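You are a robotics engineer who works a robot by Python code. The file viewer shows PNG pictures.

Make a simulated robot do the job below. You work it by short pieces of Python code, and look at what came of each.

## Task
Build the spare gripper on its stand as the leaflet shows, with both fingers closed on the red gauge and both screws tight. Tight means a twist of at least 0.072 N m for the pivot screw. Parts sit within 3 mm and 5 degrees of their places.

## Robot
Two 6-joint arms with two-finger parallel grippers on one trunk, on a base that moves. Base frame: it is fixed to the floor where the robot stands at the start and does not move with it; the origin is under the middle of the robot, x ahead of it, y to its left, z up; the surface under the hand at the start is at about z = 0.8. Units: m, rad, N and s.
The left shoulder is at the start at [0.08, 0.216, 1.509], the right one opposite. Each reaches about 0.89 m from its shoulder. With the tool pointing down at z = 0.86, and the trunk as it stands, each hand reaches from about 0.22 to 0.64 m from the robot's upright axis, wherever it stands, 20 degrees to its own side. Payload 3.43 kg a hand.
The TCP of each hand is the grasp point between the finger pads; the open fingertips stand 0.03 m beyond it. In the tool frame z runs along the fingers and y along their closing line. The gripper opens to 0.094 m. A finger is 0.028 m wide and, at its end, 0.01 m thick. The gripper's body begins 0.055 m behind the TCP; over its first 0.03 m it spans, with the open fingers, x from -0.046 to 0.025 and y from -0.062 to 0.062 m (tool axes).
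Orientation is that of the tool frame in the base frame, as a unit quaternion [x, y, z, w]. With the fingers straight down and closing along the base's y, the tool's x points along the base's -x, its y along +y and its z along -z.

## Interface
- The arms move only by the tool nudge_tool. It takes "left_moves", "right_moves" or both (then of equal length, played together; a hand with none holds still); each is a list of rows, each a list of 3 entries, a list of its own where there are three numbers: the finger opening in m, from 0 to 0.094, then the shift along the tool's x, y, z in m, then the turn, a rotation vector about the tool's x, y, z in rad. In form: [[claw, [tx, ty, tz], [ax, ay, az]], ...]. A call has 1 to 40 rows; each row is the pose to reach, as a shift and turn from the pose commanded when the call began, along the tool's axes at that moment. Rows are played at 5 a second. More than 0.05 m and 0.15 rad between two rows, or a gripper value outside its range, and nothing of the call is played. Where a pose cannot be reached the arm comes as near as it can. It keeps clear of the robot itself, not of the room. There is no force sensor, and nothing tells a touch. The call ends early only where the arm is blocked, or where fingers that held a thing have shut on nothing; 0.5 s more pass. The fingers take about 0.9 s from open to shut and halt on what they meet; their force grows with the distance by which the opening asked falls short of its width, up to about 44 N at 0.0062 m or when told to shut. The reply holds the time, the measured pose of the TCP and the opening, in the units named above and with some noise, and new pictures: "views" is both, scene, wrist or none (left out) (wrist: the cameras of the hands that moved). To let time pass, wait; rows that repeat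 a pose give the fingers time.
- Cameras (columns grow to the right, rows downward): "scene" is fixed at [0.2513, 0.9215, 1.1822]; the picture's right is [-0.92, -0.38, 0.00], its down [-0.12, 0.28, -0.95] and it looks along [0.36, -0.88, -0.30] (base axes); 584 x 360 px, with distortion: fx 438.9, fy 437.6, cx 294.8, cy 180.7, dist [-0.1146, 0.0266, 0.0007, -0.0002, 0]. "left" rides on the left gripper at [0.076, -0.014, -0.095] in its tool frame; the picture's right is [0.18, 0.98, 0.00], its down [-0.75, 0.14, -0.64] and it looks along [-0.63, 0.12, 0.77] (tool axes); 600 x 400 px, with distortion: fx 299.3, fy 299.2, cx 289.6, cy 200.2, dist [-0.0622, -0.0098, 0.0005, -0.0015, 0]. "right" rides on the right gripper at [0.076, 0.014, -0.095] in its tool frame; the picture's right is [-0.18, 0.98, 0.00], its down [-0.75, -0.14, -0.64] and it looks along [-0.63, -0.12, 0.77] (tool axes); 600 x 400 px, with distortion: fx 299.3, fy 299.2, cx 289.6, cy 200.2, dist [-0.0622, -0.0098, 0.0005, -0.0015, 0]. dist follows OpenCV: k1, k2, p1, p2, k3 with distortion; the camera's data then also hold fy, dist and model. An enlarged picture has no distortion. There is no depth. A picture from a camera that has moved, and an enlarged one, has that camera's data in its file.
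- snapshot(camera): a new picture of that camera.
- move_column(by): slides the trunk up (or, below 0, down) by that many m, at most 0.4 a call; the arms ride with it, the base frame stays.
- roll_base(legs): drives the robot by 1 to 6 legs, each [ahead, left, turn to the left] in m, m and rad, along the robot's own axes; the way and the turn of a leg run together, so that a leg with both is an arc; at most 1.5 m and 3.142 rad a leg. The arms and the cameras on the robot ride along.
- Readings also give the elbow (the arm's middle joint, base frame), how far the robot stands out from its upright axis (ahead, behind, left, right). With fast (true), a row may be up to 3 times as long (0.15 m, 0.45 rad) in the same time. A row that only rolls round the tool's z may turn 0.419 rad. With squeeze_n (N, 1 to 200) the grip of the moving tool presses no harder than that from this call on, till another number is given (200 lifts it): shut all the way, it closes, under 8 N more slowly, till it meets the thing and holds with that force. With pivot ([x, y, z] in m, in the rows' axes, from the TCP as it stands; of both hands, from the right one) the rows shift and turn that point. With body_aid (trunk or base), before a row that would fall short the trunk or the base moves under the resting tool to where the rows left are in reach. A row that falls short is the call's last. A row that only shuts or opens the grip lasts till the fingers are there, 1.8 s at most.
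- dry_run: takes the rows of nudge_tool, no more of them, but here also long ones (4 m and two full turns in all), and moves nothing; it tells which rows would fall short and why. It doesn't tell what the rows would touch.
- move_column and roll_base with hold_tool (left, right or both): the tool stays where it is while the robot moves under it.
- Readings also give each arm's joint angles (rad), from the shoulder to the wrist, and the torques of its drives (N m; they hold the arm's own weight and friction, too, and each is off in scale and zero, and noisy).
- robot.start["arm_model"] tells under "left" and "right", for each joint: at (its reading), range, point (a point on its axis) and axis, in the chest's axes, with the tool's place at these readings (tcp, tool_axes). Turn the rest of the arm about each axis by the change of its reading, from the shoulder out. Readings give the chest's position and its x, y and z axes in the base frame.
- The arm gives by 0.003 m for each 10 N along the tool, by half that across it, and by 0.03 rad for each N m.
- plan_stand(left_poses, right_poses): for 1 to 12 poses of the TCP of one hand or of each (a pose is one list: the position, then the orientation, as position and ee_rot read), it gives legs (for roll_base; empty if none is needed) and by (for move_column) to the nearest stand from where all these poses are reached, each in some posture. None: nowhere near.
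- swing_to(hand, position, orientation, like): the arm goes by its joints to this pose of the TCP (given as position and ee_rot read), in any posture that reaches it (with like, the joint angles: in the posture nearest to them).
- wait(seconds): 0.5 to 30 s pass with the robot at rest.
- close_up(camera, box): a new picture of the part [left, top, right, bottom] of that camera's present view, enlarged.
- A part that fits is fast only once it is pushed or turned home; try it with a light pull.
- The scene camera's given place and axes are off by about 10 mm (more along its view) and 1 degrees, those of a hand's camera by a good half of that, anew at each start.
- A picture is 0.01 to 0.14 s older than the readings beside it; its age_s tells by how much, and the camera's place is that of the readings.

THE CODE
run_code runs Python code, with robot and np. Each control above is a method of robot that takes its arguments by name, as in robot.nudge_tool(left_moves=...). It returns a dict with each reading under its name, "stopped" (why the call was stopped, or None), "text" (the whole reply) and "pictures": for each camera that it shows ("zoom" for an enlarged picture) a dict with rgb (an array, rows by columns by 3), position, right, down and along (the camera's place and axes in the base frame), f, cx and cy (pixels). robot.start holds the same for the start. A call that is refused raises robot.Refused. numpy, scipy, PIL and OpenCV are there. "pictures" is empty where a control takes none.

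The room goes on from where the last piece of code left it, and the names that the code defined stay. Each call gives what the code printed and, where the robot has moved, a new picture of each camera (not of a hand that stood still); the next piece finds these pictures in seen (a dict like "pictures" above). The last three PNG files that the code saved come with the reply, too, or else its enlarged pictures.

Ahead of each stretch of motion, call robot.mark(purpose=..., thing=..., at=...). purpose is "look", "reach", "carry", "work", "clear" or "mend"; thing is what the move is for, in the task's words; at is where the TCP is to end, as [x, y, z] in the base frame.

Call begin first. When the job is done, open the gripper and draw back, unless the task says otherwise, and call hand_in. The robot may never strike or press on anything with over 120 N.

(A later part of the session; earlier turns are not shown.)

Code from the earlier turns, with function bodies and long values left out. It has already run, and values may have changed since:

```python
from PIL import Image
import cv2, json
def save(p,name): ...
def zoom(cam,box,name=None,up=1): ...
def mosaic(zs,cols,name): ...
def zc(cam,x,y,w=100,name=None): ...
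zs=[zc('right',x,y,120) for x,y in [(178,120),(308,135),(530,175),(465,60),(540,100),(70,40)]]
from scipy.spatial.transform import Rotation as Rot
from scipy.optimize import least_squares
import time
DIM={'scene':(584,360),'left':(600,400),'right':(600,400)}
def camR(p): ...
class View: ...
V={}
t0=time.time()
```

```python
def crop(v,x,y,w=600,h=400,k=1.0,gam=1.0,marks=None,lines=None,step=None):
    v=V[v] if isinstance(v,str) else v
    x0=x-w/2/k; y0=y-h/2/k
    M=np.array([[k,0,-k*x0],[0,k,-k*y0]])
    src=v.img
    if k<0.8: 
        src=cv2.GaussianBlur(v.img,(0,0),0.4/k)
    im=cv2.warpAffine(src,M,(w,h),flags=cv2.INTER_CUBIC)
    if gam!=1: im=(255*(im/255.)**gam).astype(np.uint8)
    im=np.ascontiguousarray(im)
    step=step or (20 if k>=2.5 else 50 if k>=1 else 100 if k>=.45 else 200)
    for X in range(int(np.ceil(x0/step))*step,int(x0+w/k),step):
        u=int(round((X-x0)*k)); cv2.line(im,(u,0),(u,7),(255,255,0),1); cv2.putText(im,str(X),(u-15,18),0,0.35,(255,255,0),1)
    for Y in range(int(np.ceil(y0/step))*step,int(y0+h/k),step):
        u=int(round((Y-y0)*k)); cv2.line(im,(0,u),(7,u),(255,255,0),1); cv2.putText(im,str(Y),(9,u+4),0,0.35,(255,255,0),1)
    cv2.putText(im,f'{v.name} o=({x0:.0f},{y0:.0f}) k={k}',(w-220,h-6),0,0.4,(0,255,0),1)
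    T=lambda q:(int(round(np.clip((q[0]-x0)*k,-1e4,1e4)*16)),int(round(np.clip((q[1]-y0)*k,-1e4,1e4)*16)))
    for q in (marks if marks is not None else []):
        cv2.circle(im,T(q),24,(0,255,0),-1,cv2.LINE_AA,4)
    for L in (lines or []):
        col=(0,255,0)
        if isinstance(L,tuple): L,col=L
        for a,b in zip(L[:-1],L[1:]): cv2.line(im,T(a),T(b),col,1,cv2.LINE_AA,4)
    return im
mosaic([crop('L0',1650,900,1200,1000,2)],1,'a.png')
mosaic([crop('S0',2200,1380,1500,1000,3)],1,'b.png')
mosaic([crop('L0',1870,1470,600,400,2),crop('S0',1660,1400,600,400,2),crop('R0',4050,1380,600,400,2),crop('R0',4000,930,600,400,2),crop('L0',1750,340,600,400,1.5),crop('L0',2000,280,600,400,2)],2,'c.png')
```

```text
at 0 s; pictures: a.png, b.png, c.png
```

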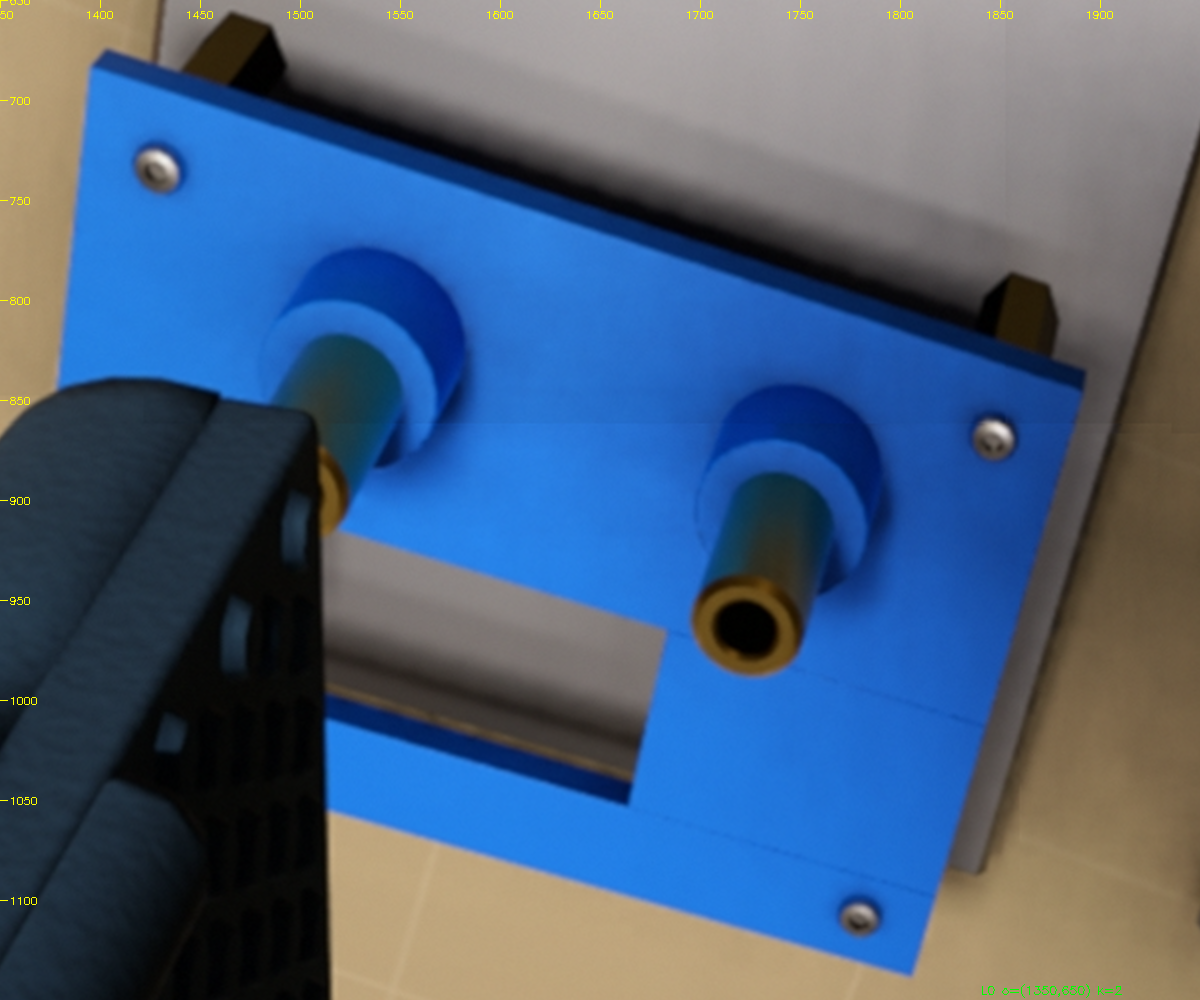

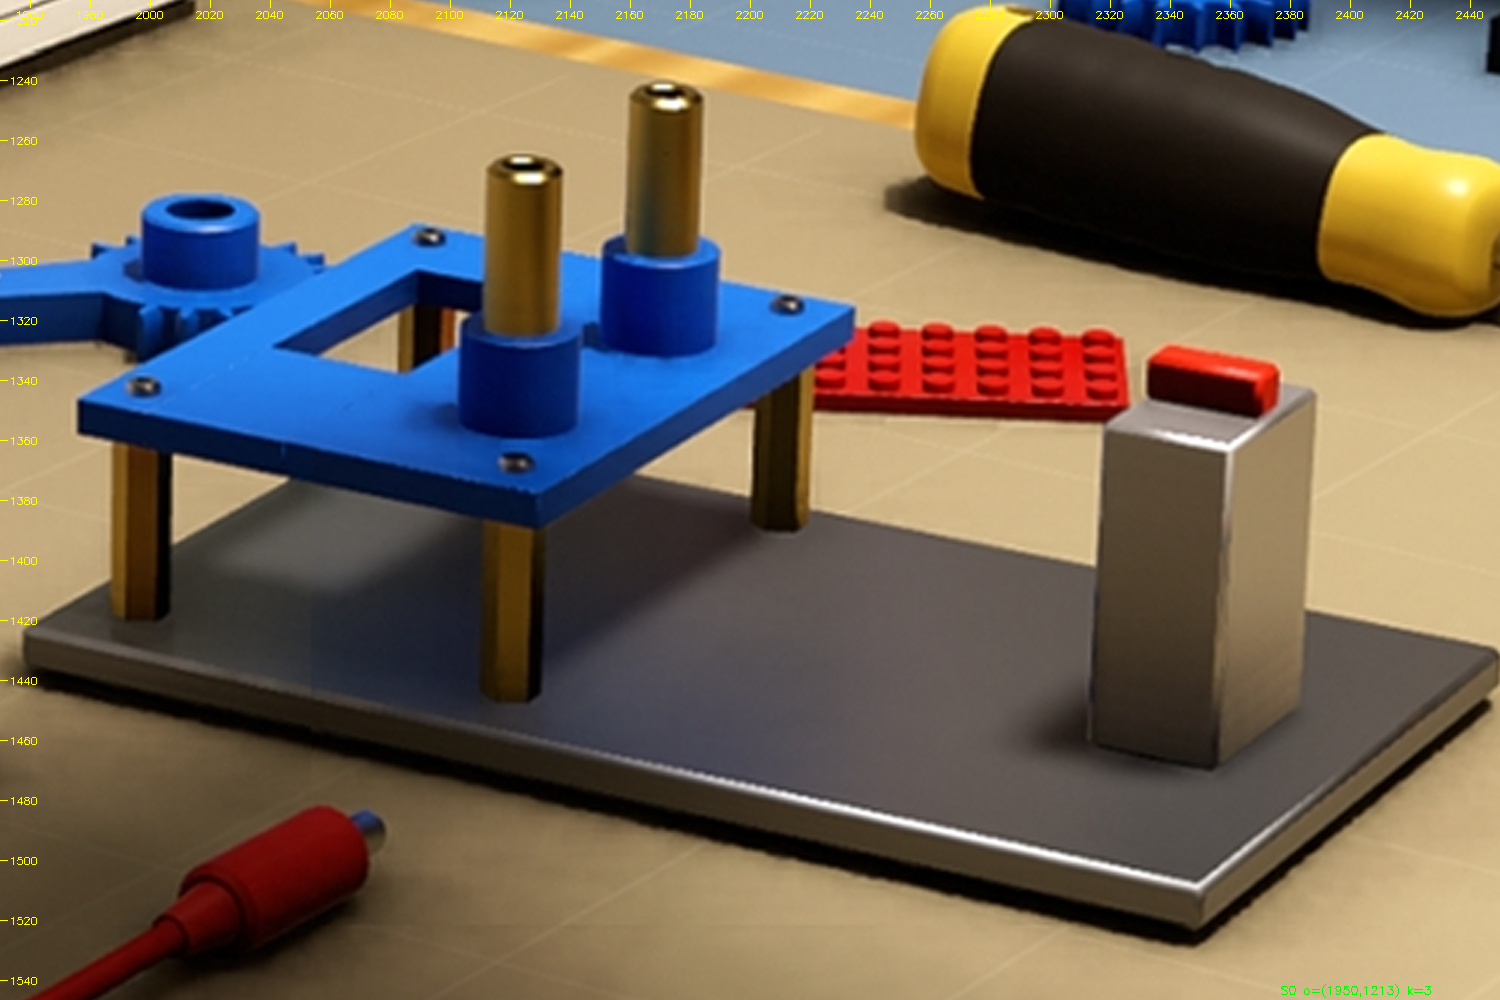

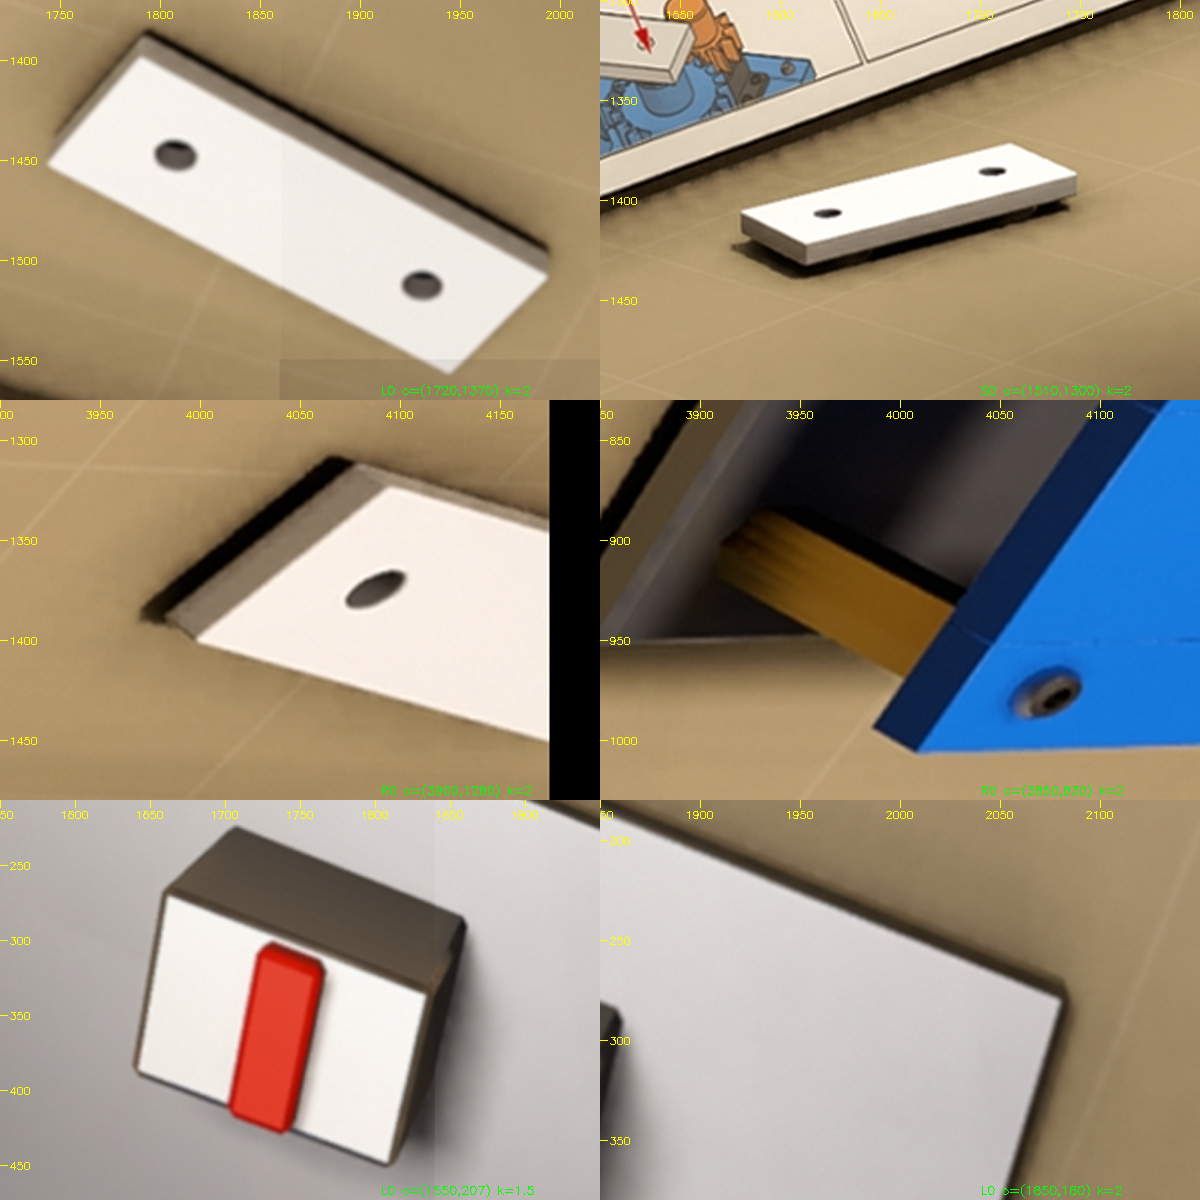

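```python
OBS={}  # (view,pid)->(u,v)
def add(view,o,k,d,off=(0,0)):
    for pid,(u,v) in d.items(): OBS[(view,pid)]=np.array([o[0]+(u-off[0])/k,o[1]+(v-off[1])/k])
# names: n near(robot side)/f far, l (+y) / r (-y)
add('L0',(1350,650),2,{'pl_nr':(91,68),'pl_nl':(1084,391),'pl_fl':(912,975),'win_nl':(667,630),'win_fl':(629,805),'postL':(746,628)})
add('S0',(1950,1213.33),3,{'pl_nr':(855,307),'pl_nl':(538,495),'pl_fl':(78,402),'pl_fr':(413,223),'win_fl':(272,347),'win_fr':(418,269),'postL':(524,164),'postR':(667,90),'Lhub':(201,209),'base_nl':(1197,884),'blk_nl':(1230,446),'blk_fl':(1106,426),'blk_nr':(1314,389)})
add('L0',(1720,1370),2,{'bar_nr':(140,56),'bar_fr':(47,163),'bar_nl':(547,276),'bar_fl':(450,374),'bar_hr':(175.5,155),'bar_hl':(422,285.5)})
add('S0',(1510,1300),2,{'bar_nr':(1077,173),'bar_fr':(1011,143),'bar_nl':(806,245),'bar_fl':(740,212),'bar_hr':(992,171),'bar_hl':(828,213)},(600,0))
add('R0',(3900,1280),2,{'bar_nr':(391,486),'bar_fr':(196,638),'bar_hr':(375.5,589)},(0,400))
add('R0',(3850,830),2,{'pl_fr':(917,753)},(600,400))
add('L0',(1550,206.67),1.5,{'blk_nr':(167,894),'blk_nl':(427,995),'blk_fl':(389,1163),'blk_fr':(138,1070)},(0,800))
add('L0',(1850,180),2,{'base_nl':(1061,999)},(600,800))
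SH={}
def show(name,specs,cols=2,w=600,h=400):
    ims=[];T=[]
    for i,sp in enumerate(specs):
        v,x,y,k=sp[:4]; kw=sp[4] if len(sp)>4 else {}
        ims.append(crop(v,x,y,w,h,k,**kw)); T.append((v,x-w/2/k,y-h/2/k,k))
    SH[name]=(T,cols,w,h); mosaic(ims,cols,name+'.png')
def px(name,u,v):
    T,cols,w,h=SH[name]; i=int(v//h)*cols+int(u//w); vw,x0,y0,k=T[i]
    return vw,np.array([x0+(u%w)/k,y0+(v%h)/k])
def pick(name,lst):
    for pid,u,v in lst:
        vw,q=px(name,u,v); OBS[(vw,pid)]=q
show('a',[('L0',1020,640,.8),('R0',3530,740,.8),('L0',3490,1640,1.6,dict(gam=.6)),('S0',845,1970,1.6,dict(gam=.6)),('R0',1400,910,1.2,dict(gam=.7)),('S0',2515,1130,4,dict(gam=.7))])
show('b',[('R0',2200,1000,.9),('S0',2370,1200,3.5),('R0',3590,1230,1.2),('S0',1940,1320,2.5),('L0',1520,1300,3),('L0',500,1200,1.2)])
show('c',[('R0',2700,1500,1.5),('S0',2050,1200,3),('L0',2560,1580,1),('S0',1450,1520,2),('L0',3100,480,2),('S0',2200,1750,2)])
```

```text
at 0 s; pictures: a.png, b.png, c.png
```

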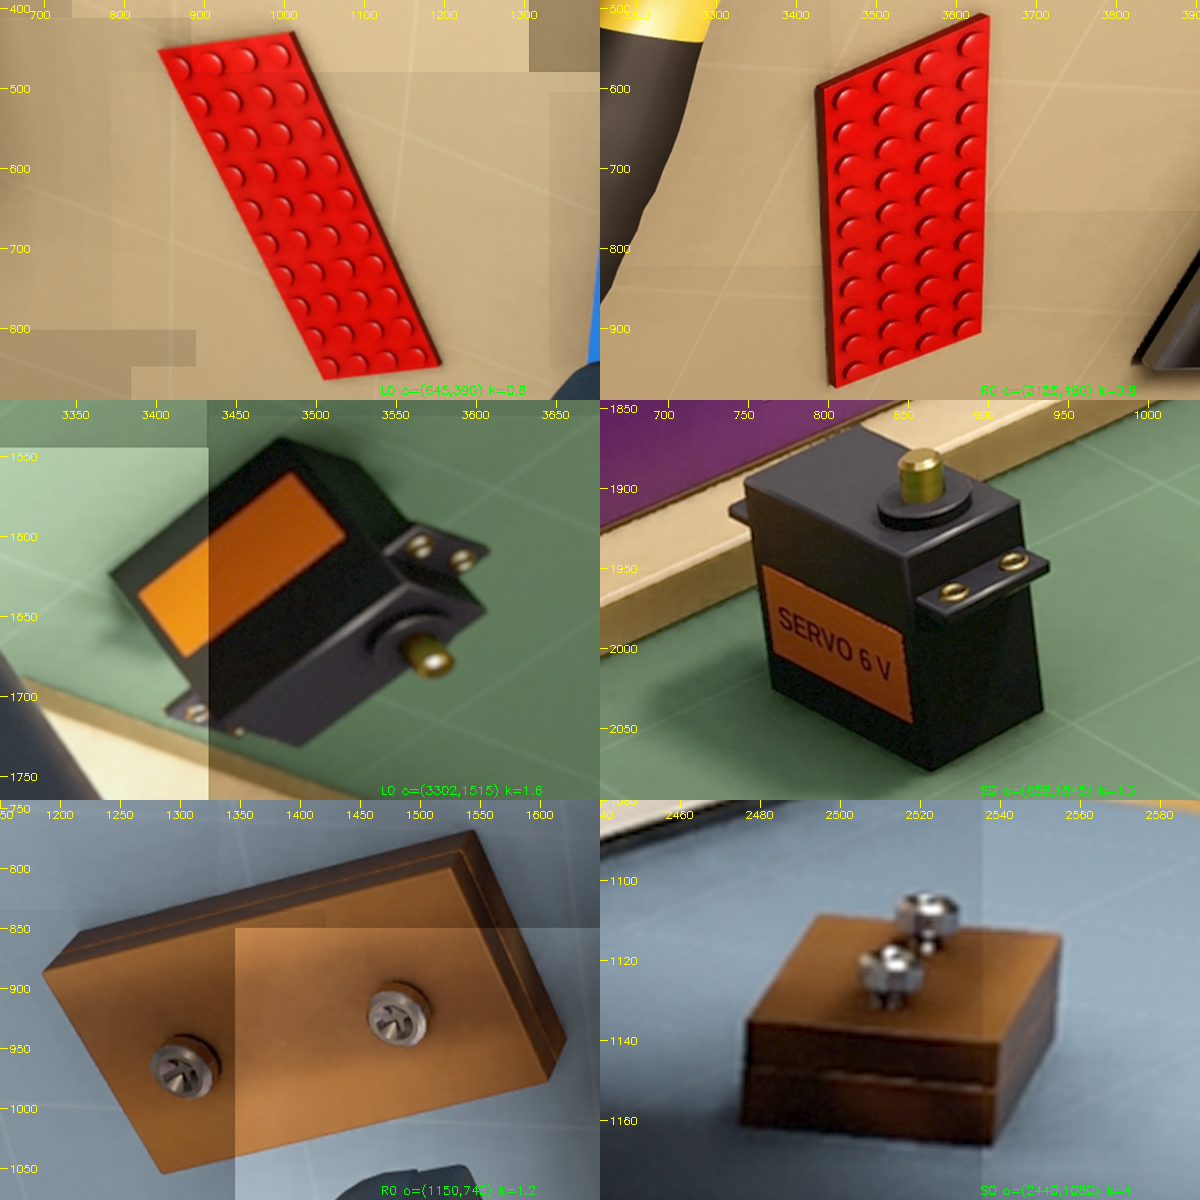

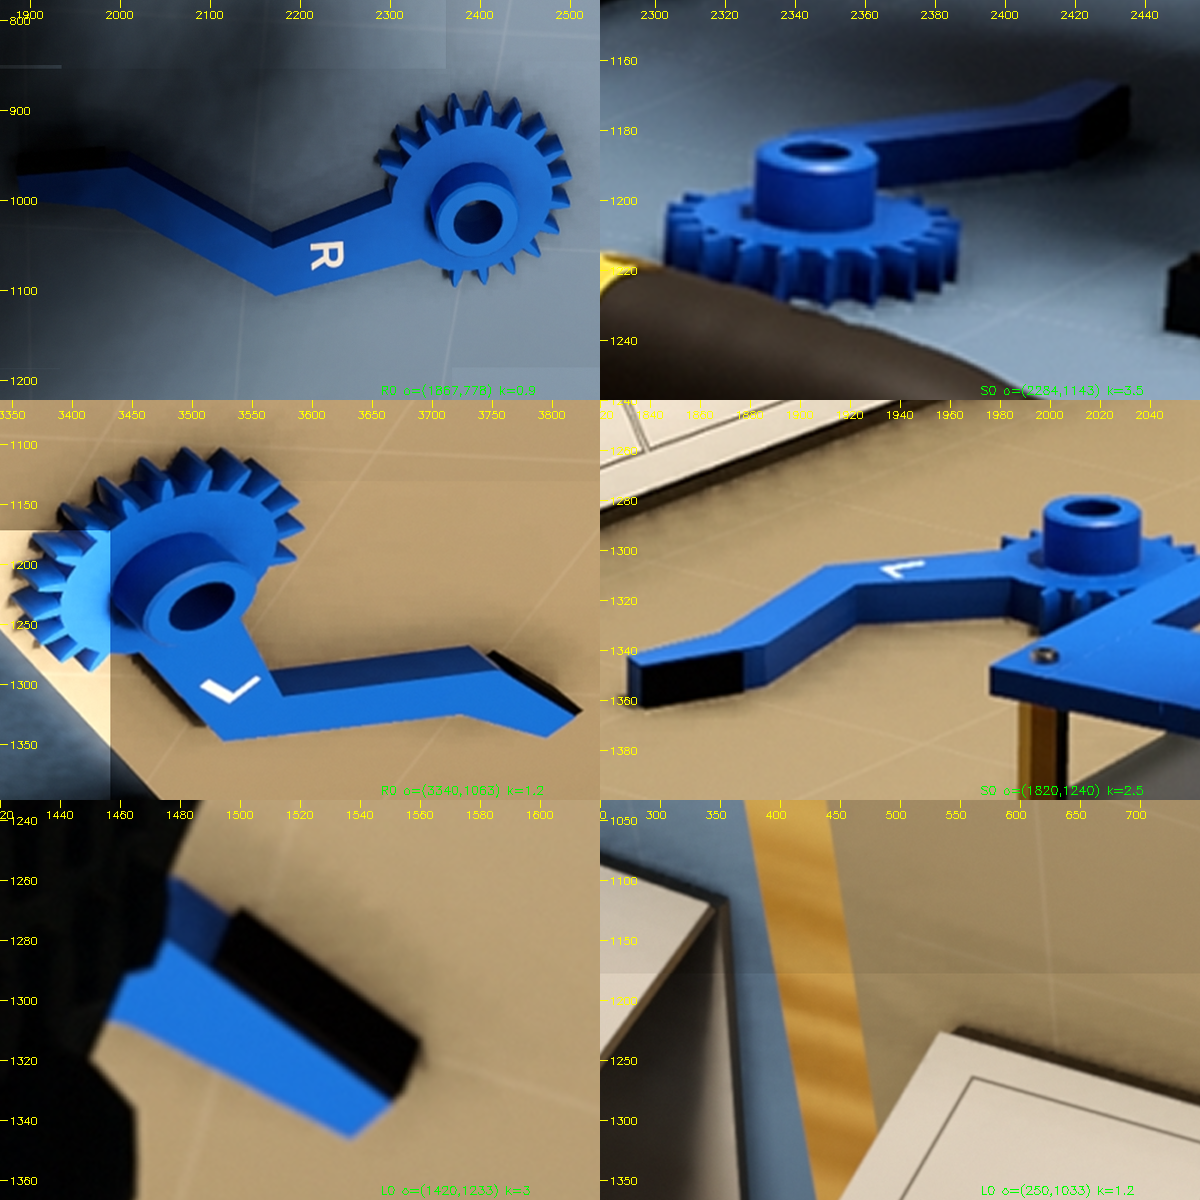

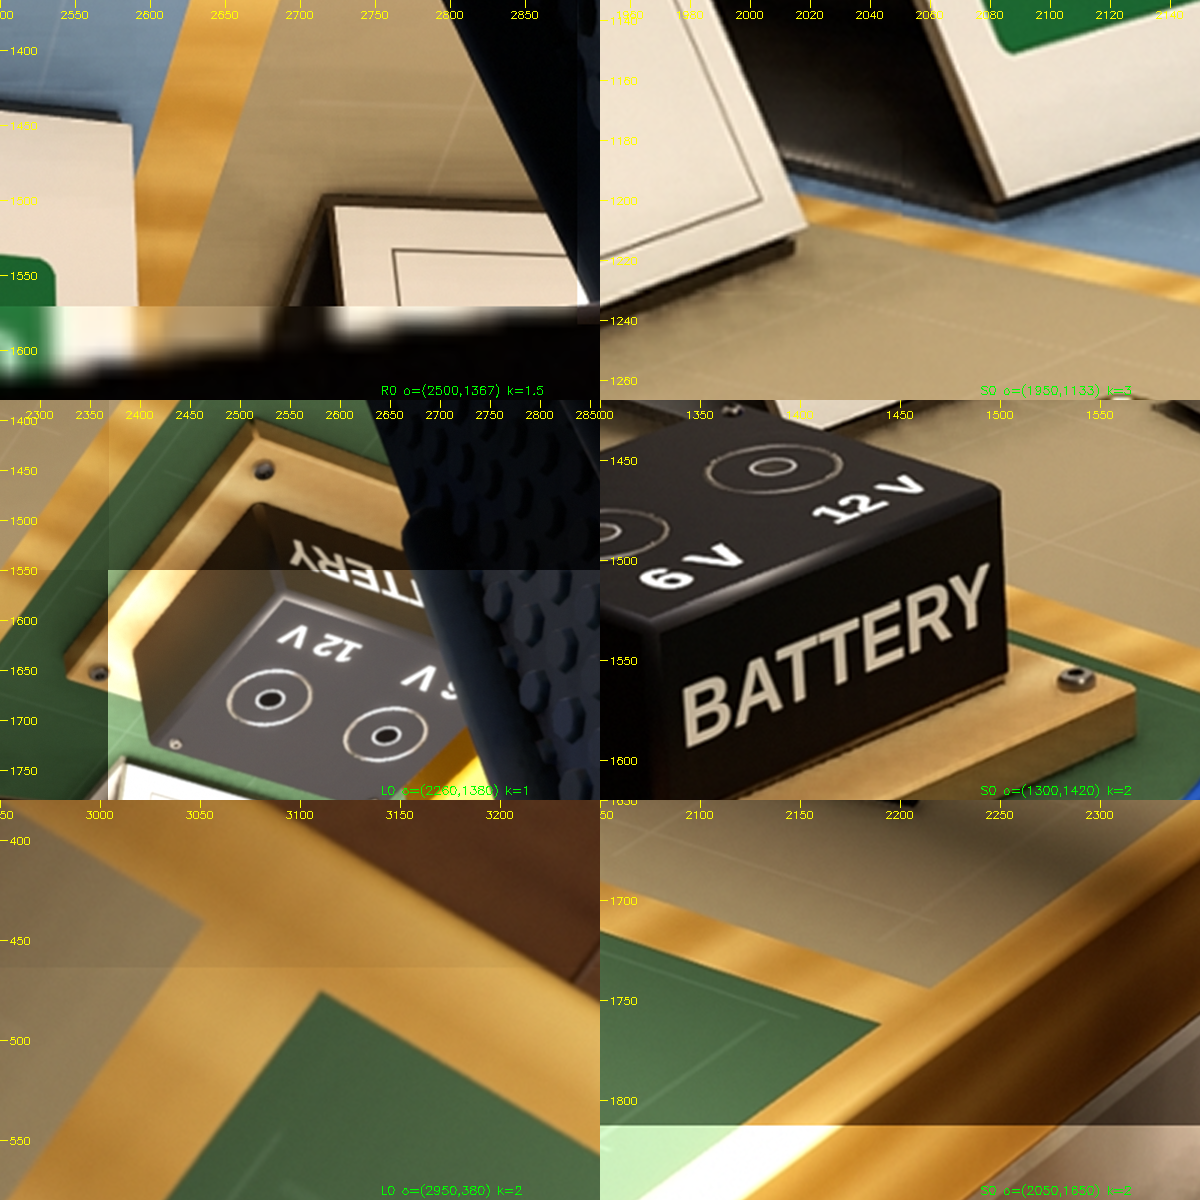

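```python
pick('a',[('red_nr',158,50),('red_nl',288,35),('red_fr',323,379),('red_fl',437,365),('red_nr',824,91),('red_nl',989,17),('red_fr',837,387),('red_fl',982,332),
 ('sv_shaft',434,663),('sv_shaft',921,459),('sv_e1',420,546),('sv_e1',1014,561),('sv_e2',463,561),('sv_e2',954,592),
 ('wd_nr',42,973),('wd_fr',163,1174),('wd_nl',451,868),('wd_fl',549,1081),('wd_nr',1062,935),('wd_fr',818,914),('wd_nl',998,1041),('wd_fl',747,1021),
 ('scr1',396,1021),('scr1',891,958),('scr2',181,1072),('scr2',928,905)])
pick('b',[('Rhub',478,221),('Rhub',816,151),('Lhub',202,606),('Lelb_o',223,741),('Lelb_o',825,565),('Lelb_i',283,697),('Lelb_i',857,586),('Ltip_o',547,738),('Ltip_o',627,657),('Ltip_o',352,1140),
 ('lf_c',941,1032),('lf_i',973,1077),('tp_c',710,905)])
pick('c',[('lf_c',334,207),('lf_i',393,249),('tp_c',132,126),('lf_c',808,226),('lf_i',760,200),('tp_c',1007,195),('b12',270,698),('b12',773,467),('b6',386,735),('b6',597,533),
 ('mat_tan',204,921),('mat_gr',321,991),('mat_tan',931,989),('mat_gr',882,1024)])
CAL={c:np.zeros(6) for c in DIM}; DV={}; P={}
LEVEL=[['pl_nr','pl_nl','pl_fl','pl_fr','win_nl','win_fl','win_fr','win_nr'],['bar_nr','bar_fr','bar_nl','bar_fl','bar_hr','bar_hl'],['blk_nr','blk_nl','blk_fl','blk_fr'],['red_nr','red_nl','red_fr','red_fl'],['postL','postR'],['Lhub','Rhub'],['wd_nr','wd_fr','wd_nl','wd_fl'],['scr1','scr2'],['mat_tan','mat_gr'],['Lelb_o','Lelb_i','Ltip_o'],['lf_c','tp_c'],['sv_e1','sv_e2']]
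def vpose(v,cal=None,dv=None):
    v=V[v] if isinstance(v,str) else v
    c=CAL[v.cam] if cal is None else cal
    d=DV.get(v.name,np.zeros(6)) if dv is None else dv
    R0=Rot.from_rotvec(d[3:]).as_matrix()@v.R
    return v.C+d[:3]+R0@c[:3], R0@Rot.from_rotvec(c[3:]).as_matrix()
def proj(v,X,pose=None):
    v=V[v] if isinstance(v,str) else v
    C,R=pose or vpose(v); q=(np.asarray(X,float)-C)@R
    return np.stack([v.cx+v.f*q[...,0]/q[...,2],v.cy+v.f*q[...,1]/q[...,2]],-1)
def ray(v,q,pose=None):
    v=V[v] if isinstance(v,str) else v
    C,R=pose or vpose(v); d=R@np.array([(q[0]-v.cx)/v.f,(q[1]-v.cy)/v.f,1]); return C,d/np.linalg.norm(d)
def onz(v,q,z):
    C,d=ray(v,q); return C+d*(z-C[2])/d[2]
def tri(rs):
    A=sum(np.eye(3)-np.outer(d,d) for C,d in rs); b=sum((np.eye(3)-np.outer(d,d))@C for C,d in rs); return np.linalg.solve(A,b)
SIG_V=[0.0003,0.0007]
EXTRA=[]
def BA(verbose=True):
    cnt={}
    for (v,p) in OBS: cnt.setdefault(p,[]).append(v)
    lev={p for g in LEVEL for p in g}
    ids=[p for p in cnt if len(cnt[p])>1 or p in lev]
    for p in ids:
        if p not in P: P[p]=tri([ray(v,OBS[(v,p)]) for v in cnt[p]]) if len(cnt[p])>1 else onz(cnt[p][0],OBS[(cnt[p][0],p)],0.84)
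    vs=sorted({v for p in ids for v in cnt[p]}); cams=list(DIM); ix={p:i for i,p in enumerate(ids)}
    per={v:([ix[p] for p in ids if (v,p) in OBS],np.array([OBS[(v,p)] for p in ids if (v,p) in OBS])) for v in vs}
    x0=np.concatenate([CAL[c] for c in cams]+[DV.get(v,np.zeros(6)) for v in vs]+[P[p] for p in ids])
    n1=18;n2=18+6*len(vs)
    def f(x,det=False):
        cal={c:x[6*i:6*i+6] for i,c in enumerate(cams)}; X=x[n2:].reshape(-1,3); r=[];D={}
        for j,v in enumerate(vs):
            d=x[n1+6*j:n1+6*j+6]; I,q=per[v]
            e=proj(v,X[I],vpose(v,cal[V[v].cam],d))-q; D[v]=e; r.append(e.ravel()/0.8)
            s=(1e-6,1e-6) if V[v].cam=='scene' else getattr(V[v],'sig',SIG_V)
            r.append(d[:3]/s[0]); r.append(d[3:]/s[1])
        for c in cams:
            s=(0.008,0.012) if c=='scene' else (0.004,0.007)
            r.append(cal[c][:3]/s[0]); r.append(cal[c][3:]/s[1])
        for g in LEVEL:
            z=np.array([X[ix[p],2] for p in g if p in ix])
            if len(z)>1: r.append((z-z.mean())/0.0001)
        for fn in EXTRA: r.append(np.atleast_1d(fn(cal,lambda p:X[ix[p]])))
        return D if det else np.concatenate(r)
    s=least_squares(f,x0,x_scale=0.001,loss='soft_l1',f_scale=3,max_nfev=40); x=s.x
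    cov=np.linalg.pinv(s.jac.T@s.jac); sd=np.sqrt(np.diag(cov))
    for i,c in enumerate(cams): CAL[c]=x[6*i:6*i+6]; print(c,'mm/mrad',(CAL[c]*1e3).round(2),'sd',(sd[6*i:6*i+6]*1e3).round(2))
    for j,v in enumerate(vs): DV[v]=x[n1+6*j:n1+6*j+6]
    for p in ids: P[p]=x[n2+3*ix[p]:n2+3*ix[p]+3]
    D=f(x,True)
    for v in vs:
        e=np.linalg.norm(D[v],axis=1); print(v,len(e),'rms %.2f'%np.sqrt((e**2).mean()),'dv',(DV[v]*1e3).round(2),[(ids[i],round(k,1)) for i,k in zip(per[v][0],e) if k>2.5])
    global PSD; PSD={p:sd[n2+3*ix[p]:n2+3*ix[p]+3] for p in ids}
    if verbose:
        for p in (ids if verbose is True else verbose): print(p,P[p],(PSD[p]*1e3).round(1))
BA()
d=lambda a,b:np.linalg.norm(P[a]-P[b])*1e3
print(d('red_nr','red_fr'),d('red_nr','red_nl'),d('postL','postR'),d('bar_hl','bar_hr'),d('win_fl','win_fr'),d('win_fl','win_nl'),d('pl_nl','pl_nr'),d('pl_nl','pl_fl'))
```

```text
scene mm/mrad [ -2.06  18.48  -9.07  14.94  14.36 -10.83] sd [5.44 5.09 7.76 2.07 4.06 2.23]
left mm/mrad [-1.85  6.08 12.45 -3.18 19.06  2.3 ] sd [3.21 3.43 4.51 2.56 3.82 3.39]
right mm/mrad [-8.11  9.41 13.98  1.99  6.44  0.67] sd [4.4  3.79 4.86 3.33 3.29 3.41]
L0 31 rms 0.44 dv [ 0.04 -0.01 -0.01 -1.28  0.03 -0.01] []
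R0 22 rms 0.41 dv [ 0.05 -0.06 -0.    0.07 -0.03  0.13] []
S0 38 rms 0.61 dv [ 0.  0.  0. -0.  0. -0.] []
pl_nr [ 0.5619 -0.0941  0.8162] [4.1 3.2 5.1]
pl_nl [0.5757 0.0005 0.8162] [4.1 3.2 5.1]
pl_fl [ 0.6464 -0.0097  0.8162] [4.4 3.3 5.1]
win_nl [ 0.6094 -0.0386  0.8162] [4.3 3.2 5.1]
win_fl [ 0.6307 -0.0415  0.8163] [4.3 3.3 5.1]
postL [ 0.5884 -0.0268  0.8526] [4.2 3.2 4.9]
pl_fr [ 0.6326 -0.1033  0.8163] [4.4 3.3 5.1]
win_fr [ 0.6245 -0.0836  0.8163] [4.4 3.5 5.1]
postR [ 0.5818 -0.0667  0.8526] [4.2 3.8 4.9]
Lhub [ 0.6894 -0.1604  0.7948] [4.6 3.5 5.2]
base_nl [0.4784 0.02   0.784 ] [3.9 3.2 5.2]
blk_nl [ 0.4873 -0.019   0.8293] [3.9 3.1 5. ]
blk_fl [ 0.5044 -0.0214  0.8293] [4.  3.1 5. ]
blk_nr [ 0.4833 -0.0466  0.8293] [3.9 3.1 5. ]
bar_nr [ 0.7509 -0.0076  0.7841] [4.8 3.5 5.3]
bar_fr [ 0.7727 -0.0185  0.7841] [4.9 3.5 5.3]
bar_nl [0.7816 0.0537 0.7842] [5.  3.6 5.3]
bar_fl [0.8038 0.0428 0.7842] [5.1 3.6 5.3]
bar_hr [ 0.768  -0.0011  0.7841] [4.9 3.5 5.3]
bar_hl [0.7866 0.0362 0.7842] [5.  3.6 5.3]
blk_fr [ 0.5005 -0.0489  0.8293] [4.  3.1 5. ]
red_nr [ 0.5521 -0.2051  0.7801] [4.2 3.5 5.2]
red_nl [ 0.5425 -0.1743  0.7801] [4.2 3.4 5.2]
red_fr [ 0.6302 -0.1805  0.7801] [4.4 3.5 5.2]
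red_fl [ 0.6205 -0.1496  0.7801] [4.4 3.4 5.2]
sv_shaft [0.7287 0.5043 0.8249] [5.  5.4 5.1]
sv_e1 [0.7149 0.5018 0.8091] [4.9 5.4 5.2]
sv_e2 [0.7168 0.5123 0.8092] [4.9 5.5 5.2]
wd_nr [ 0.5249 -0.6185  0.7919] [4.9 5.7 5.3]
wd_fr [ 0.5616 -0.6163  0.7919] [5.  5.7 5.3]
wd_nl [ 0.5205 -0.5487  0.7919] [4.8 5.2 5.3]
wd_fl [ 0.5571 -0.5464  0.7919] [4.8 5.2 5.3]
scr1 [ 0.5399 -0.5638  0.7988] [4.8 5.3 5.3]
scr2 [ 0.5419 -0.6009  0.7988] [4.9 5.6 5.3]
Rhub [ 0.5939 -0.3946  0.7948] [4.6 4.3 5.2]
Lelb_o [ 0.7339 -0.1373  0.7844] [4.8 3.5 5.3]
Lelb_i [ 0.7242 -0.1294  0.7844] [4.8 3.5 5.3]
Ltip_o [ 0.7447 -0.0747  0.7844] [4.8 3.5 5.3]
lf_c [ 0.7535 -0.3213  0.782 ] [5.1 4.1 5.3]
lf_i [ 0.759  -0.3131  0.7884] [5.1 4.1 5.3]
tp_c [ 0.7285 -0.3552  0.782 ] [5.  4.3 5.3]
b12 [0.7811 0.2079 0.825 ] [5.  4.  5.1]
mat_tan [0.4696 0.2104 0.7765] [3.9 3.6 5.3]
mat_gr [0.473  0.2251 0.7765] [4.  3.7 5.3]
81.90042256680587 32.25819697003234 40.44613868475955 41.69657797896813 42.541657187399274 21.463403205368298 95.62312187142298 71.44935830487383
at 0 s; pictures: none, as the robot has not moved
```

```python
class _S: pass
def least_squares(f,x0,x_scale=None,loss=None,f_scale=3,max_nfev=25,eps=1e-6):
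    x=np.array(x0,float)
    for it in range(max_nfev):
        r=f(x); J=np.empty((len(r),len(x)))
        for i in range(len(x)):
            y=x.copy(); y[i]+=eps; J[:,i]=(f(y)-r)/eps
        w=np.ones(len(r)) if (loss is None or it<2) else (1+(r/f_scale)**2)**-0.25
        Jw=J*w[:,None]; dx=-np.linalg.lstsq(Jw,r*w,rcond=None)[0]; x=x+dx
        if np.abs(dx).max()<5e-6 and it>2: break
    s=_S(); s.x=x; s.jac=Jw; s.fun=f(x); return s
BA()
print(d('red_nr','red_fr'),d('red_nr','red_nl'),d('postL','postR'),d('bar_hl','bar_hr'),d('win_fl','win_fr'),d('win_fl','win_nl'),d('pl_nl','pl_nr'),d('pl_nl','pl_fl'))
```

```text
scene mm/mrad [  6.06   9.87   4.58  15.7   21.65 -10.88] sd [4.93 3.83 6.99 1.98 3.74 2.15]
left mm/mrad [ 2.47  1.22  0.86 -0.36 11.69  5.96] sd [2.94 2.77 2.72 2.53 3.41 3.2 ]
right mm/mrad [-1.69  1.96 -1.51  4.18  3.23  4.61] sd [3.53 2.98 2.9  3.28 3.08 3.24]
L0 31 rms 0.42 dv [0.01 0.01 0.   0.11 0.02 0.02] []
R0 22 rms 0.39 dv [ 0.   -0.01  0.01  0.06  0.03 -0.01] []
S0 38 rms 0.49 dv [-0. -0. -0. -0.  0. -0.] []
pl_nr [ 0.5459 -0.0917  0.8289] [3.  2.8 3.5]
pl_nl [0.56   0.0009 0.8289] [3.  2.9 3.5]
pl_fl [ 0.629  -0.0096  0.8289] [3.3 2.9 3.5]
win_nl [ 0.5927 -0.0376  0.8289] [3.1 2.9 3.5]
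win_fl [ 0.6135 -0.0406  0.829 ] [3.2 2.9 3.5]
postL [ 0.5722 -0.0258  0.8647] [3.1 2.9 3.3]
pl_fr [ 0.6149 -0.1015  0.829 ] [3.2 2.9 3.5]
win_fr [ 0.6072 -0.0822  0.8289] [3.2 3.1 3.5]
postR [ 0.5661 -0.0666  0.8647] [3.1 3.3 3.3]
Lhub [ 0.6701 -0.1579  0.808 ] [3.4 3.  3.6]
base_nl [0.4648 0.0206 0.7977] [2.9 2.9 3.6]
blk_nl [ 0.4734 -0.0175  0.842 ] [2.9 2.8 3.4]
blk_fl [ 0.4901 -0.02    0.842 ] [2.9 2.8 3.4]
blk_nr [ 0.4693 -0.0445  0.842 ] [2.8 2.8 3.4]
bar_nr [ 0.7312 -0.0083  0.7973] [3.7 3.1 3.6]
bar_fr [ 0.7525 -0.0192  0.7973] [3.8 3.1 3.6]
bar_nl [0.7616 0.0514 0.7973] [3.9 3.2 3.6]
bar_fl [0.7832 0.0406 0.7973] [4.  3.3 3.6]
bar_hr [ 0.748  -0.0021  0.7973] [3.8 3.1 3.6]
bar_hl [0.7664 0.0342 0.7973] [3.9 3.2 3.6]
blk_fr [ 0.486  -0.0469  0.842 ] [2.9 2.8 3.4]
red_nr [ 0.5355 -0.2007  0.7933] [3.  2.9 3.6]
red_nl [ 0.5263 -0.1704  0.7934] [3.  2.9 3.6]
red_fr [ 0.6122 -0.1771  0.7934] [3.2 3.  3.6]
red_fl [ 0.6028 -0.1467  0.7934] [3.2 2.9 3.6]
sv_shaft [0.7131 0.4924 0.8363] [4.2 4.9 3.6]
sv_e1 [0.6996 0.4901 0.8209] [4.1 4.9 3.6]
sv_e2 [0.7015 0.5003 0.8209] [4.2 4.9 3.6]
wd_nr [ 0.5063 -0.6054  0.8059] [3.5 4.6 3.7]
wd_fr [ 0.5423 -0.6033  0.8059] [3.6 4.6 3.7]
wd_nl [ 0.5025 -0.5371  0.8059] [3.4 4.2 3.7]
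wd_fl [ 0.5382 -0.535   0.8059] [3.5 4.2 3.7]
scr1 [ 0.5213 -0.552   0.8127] [3.4 4.3 3.7]
scr2 [ 0.5231 -0.5882  0.8127] [3.5 4.5 3.7]
Rhub [ 0.5754 -0.3868  0.808 ] [3.3 3.5 3.6]
Lelb_o [ 0.7139 -0.1354  0.7976] [3.6 3.1 3.6]
Lelb_i [ 0.7044 -0.1276  0.7976] [3.5 3.  3.6]
Ltip_o [ 0.7248 -0.074   0.7976] [3.6 3.1 3.6]
lf_c [ 0.7319 -0.3158  0.7954] [3.8 3.4 3.7]
lf_i [ 0.7374 -0.3078  0.8016] [3.8 3.4 3.7]
tp_c [ 0.7072 -0.3489  0.7955] [3.7 3.5 3.7]
b12 [0.7623 0.2023 0.8369] [3.9 3.6 3.5]
mat_tan [0.4575 0.207  0.79  ] [3.  3.4 3.6]
mat_gr [0.461  0.2212 0.79  ] [3.1 3.4 3.6]
80.24205531089784 31.67174973444429 41.19059170041954 40.742889515063226 42.02430556854421 20.986288958118728 93.67060175538326 69.86861120033464
at 0 s; pictures: none, as the robot has not moved
```

```python
V['S0'].fill((310,20,410,120))
show('a',[('S0',2310,700,2,dict(gam=.5)),('S0',2590,700,2.5,dict(gam=.5))],2,700,1000)
show('b',[('L0',1350,1200,1,dict(gam=.5)),('L0',2850,1400,1,dict(gam=.4)),('R0',1400,1400,1,dict(gam=.4)),('R0',2980,1150,1,dict(gam=.5))],2,700,800)
# leaflet, flattened
def warp(v,O,ex,ey,w,h,res,gam=1):
    v=V[v] if isinstance(v,str) else v
    u,t=np.meshgrid(np.arange(w)-w/2,np.arange(h)-h/2)
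    X=np.asarray(O)+u[...,None]*res*np.asarray(ex)+t[...,None]*res*np.asarray(ey)
    q=proj(v,X).astype(np.float32); im=cv2.remap(v.img,q[...,0],q[...,1],cv2.INTER_CUBIC)
    return (255*(im/255.)**gam).astype(np.uint8)
src=np.float32([[366,245],[598,226],[673,403],[464,478]])*3
Hm=cv2.getPerspectiveTransform(src,np.float32([[0,0],[1680,0],[1680,1188],[0,1188]]))
Image.fromarray(cv2.warpPerspective(V['S0'].img,Hm,(1680,1188),flags=cv2.INTER_CUBIC)).save('c.png')
print('pinion',onz('S0',(918*3,405*3),0.808))
for nm,q in dict(tab_fr=(1018,383),joint=(567,707),lfl=(464,478),sd_tip=(885,452),sd_end=(753,418)).items(): print(nm,onz('S0',np.array(q)*3,0.79 if nm[:2]!='sd' else (0.793 if nm=='sd_tip' else 0.805)))
print('leg',onz('S0',(932*3,772*3),0),onz('S0',(720*3,682*3),0))
```

```text
pinion [ 0.3705 -0.4214  0.808 ]
tab_fr [ 0.2299 -0.712   0.79  ]
joint [0.5123 0.44   0.79  ]
lfl [0.8455 0.0826 0.79  ]
sd_tip [ 0.3883 -0.2196  0.793 ]
sd_end [ 0.5844 -0.2586  0.805 ]
leg [ 0.2938 -0.642   0.    ] [ 0.7834 -0.7718  0.    ]
at 0 s; pictures: a.png, b.png, c.png
```

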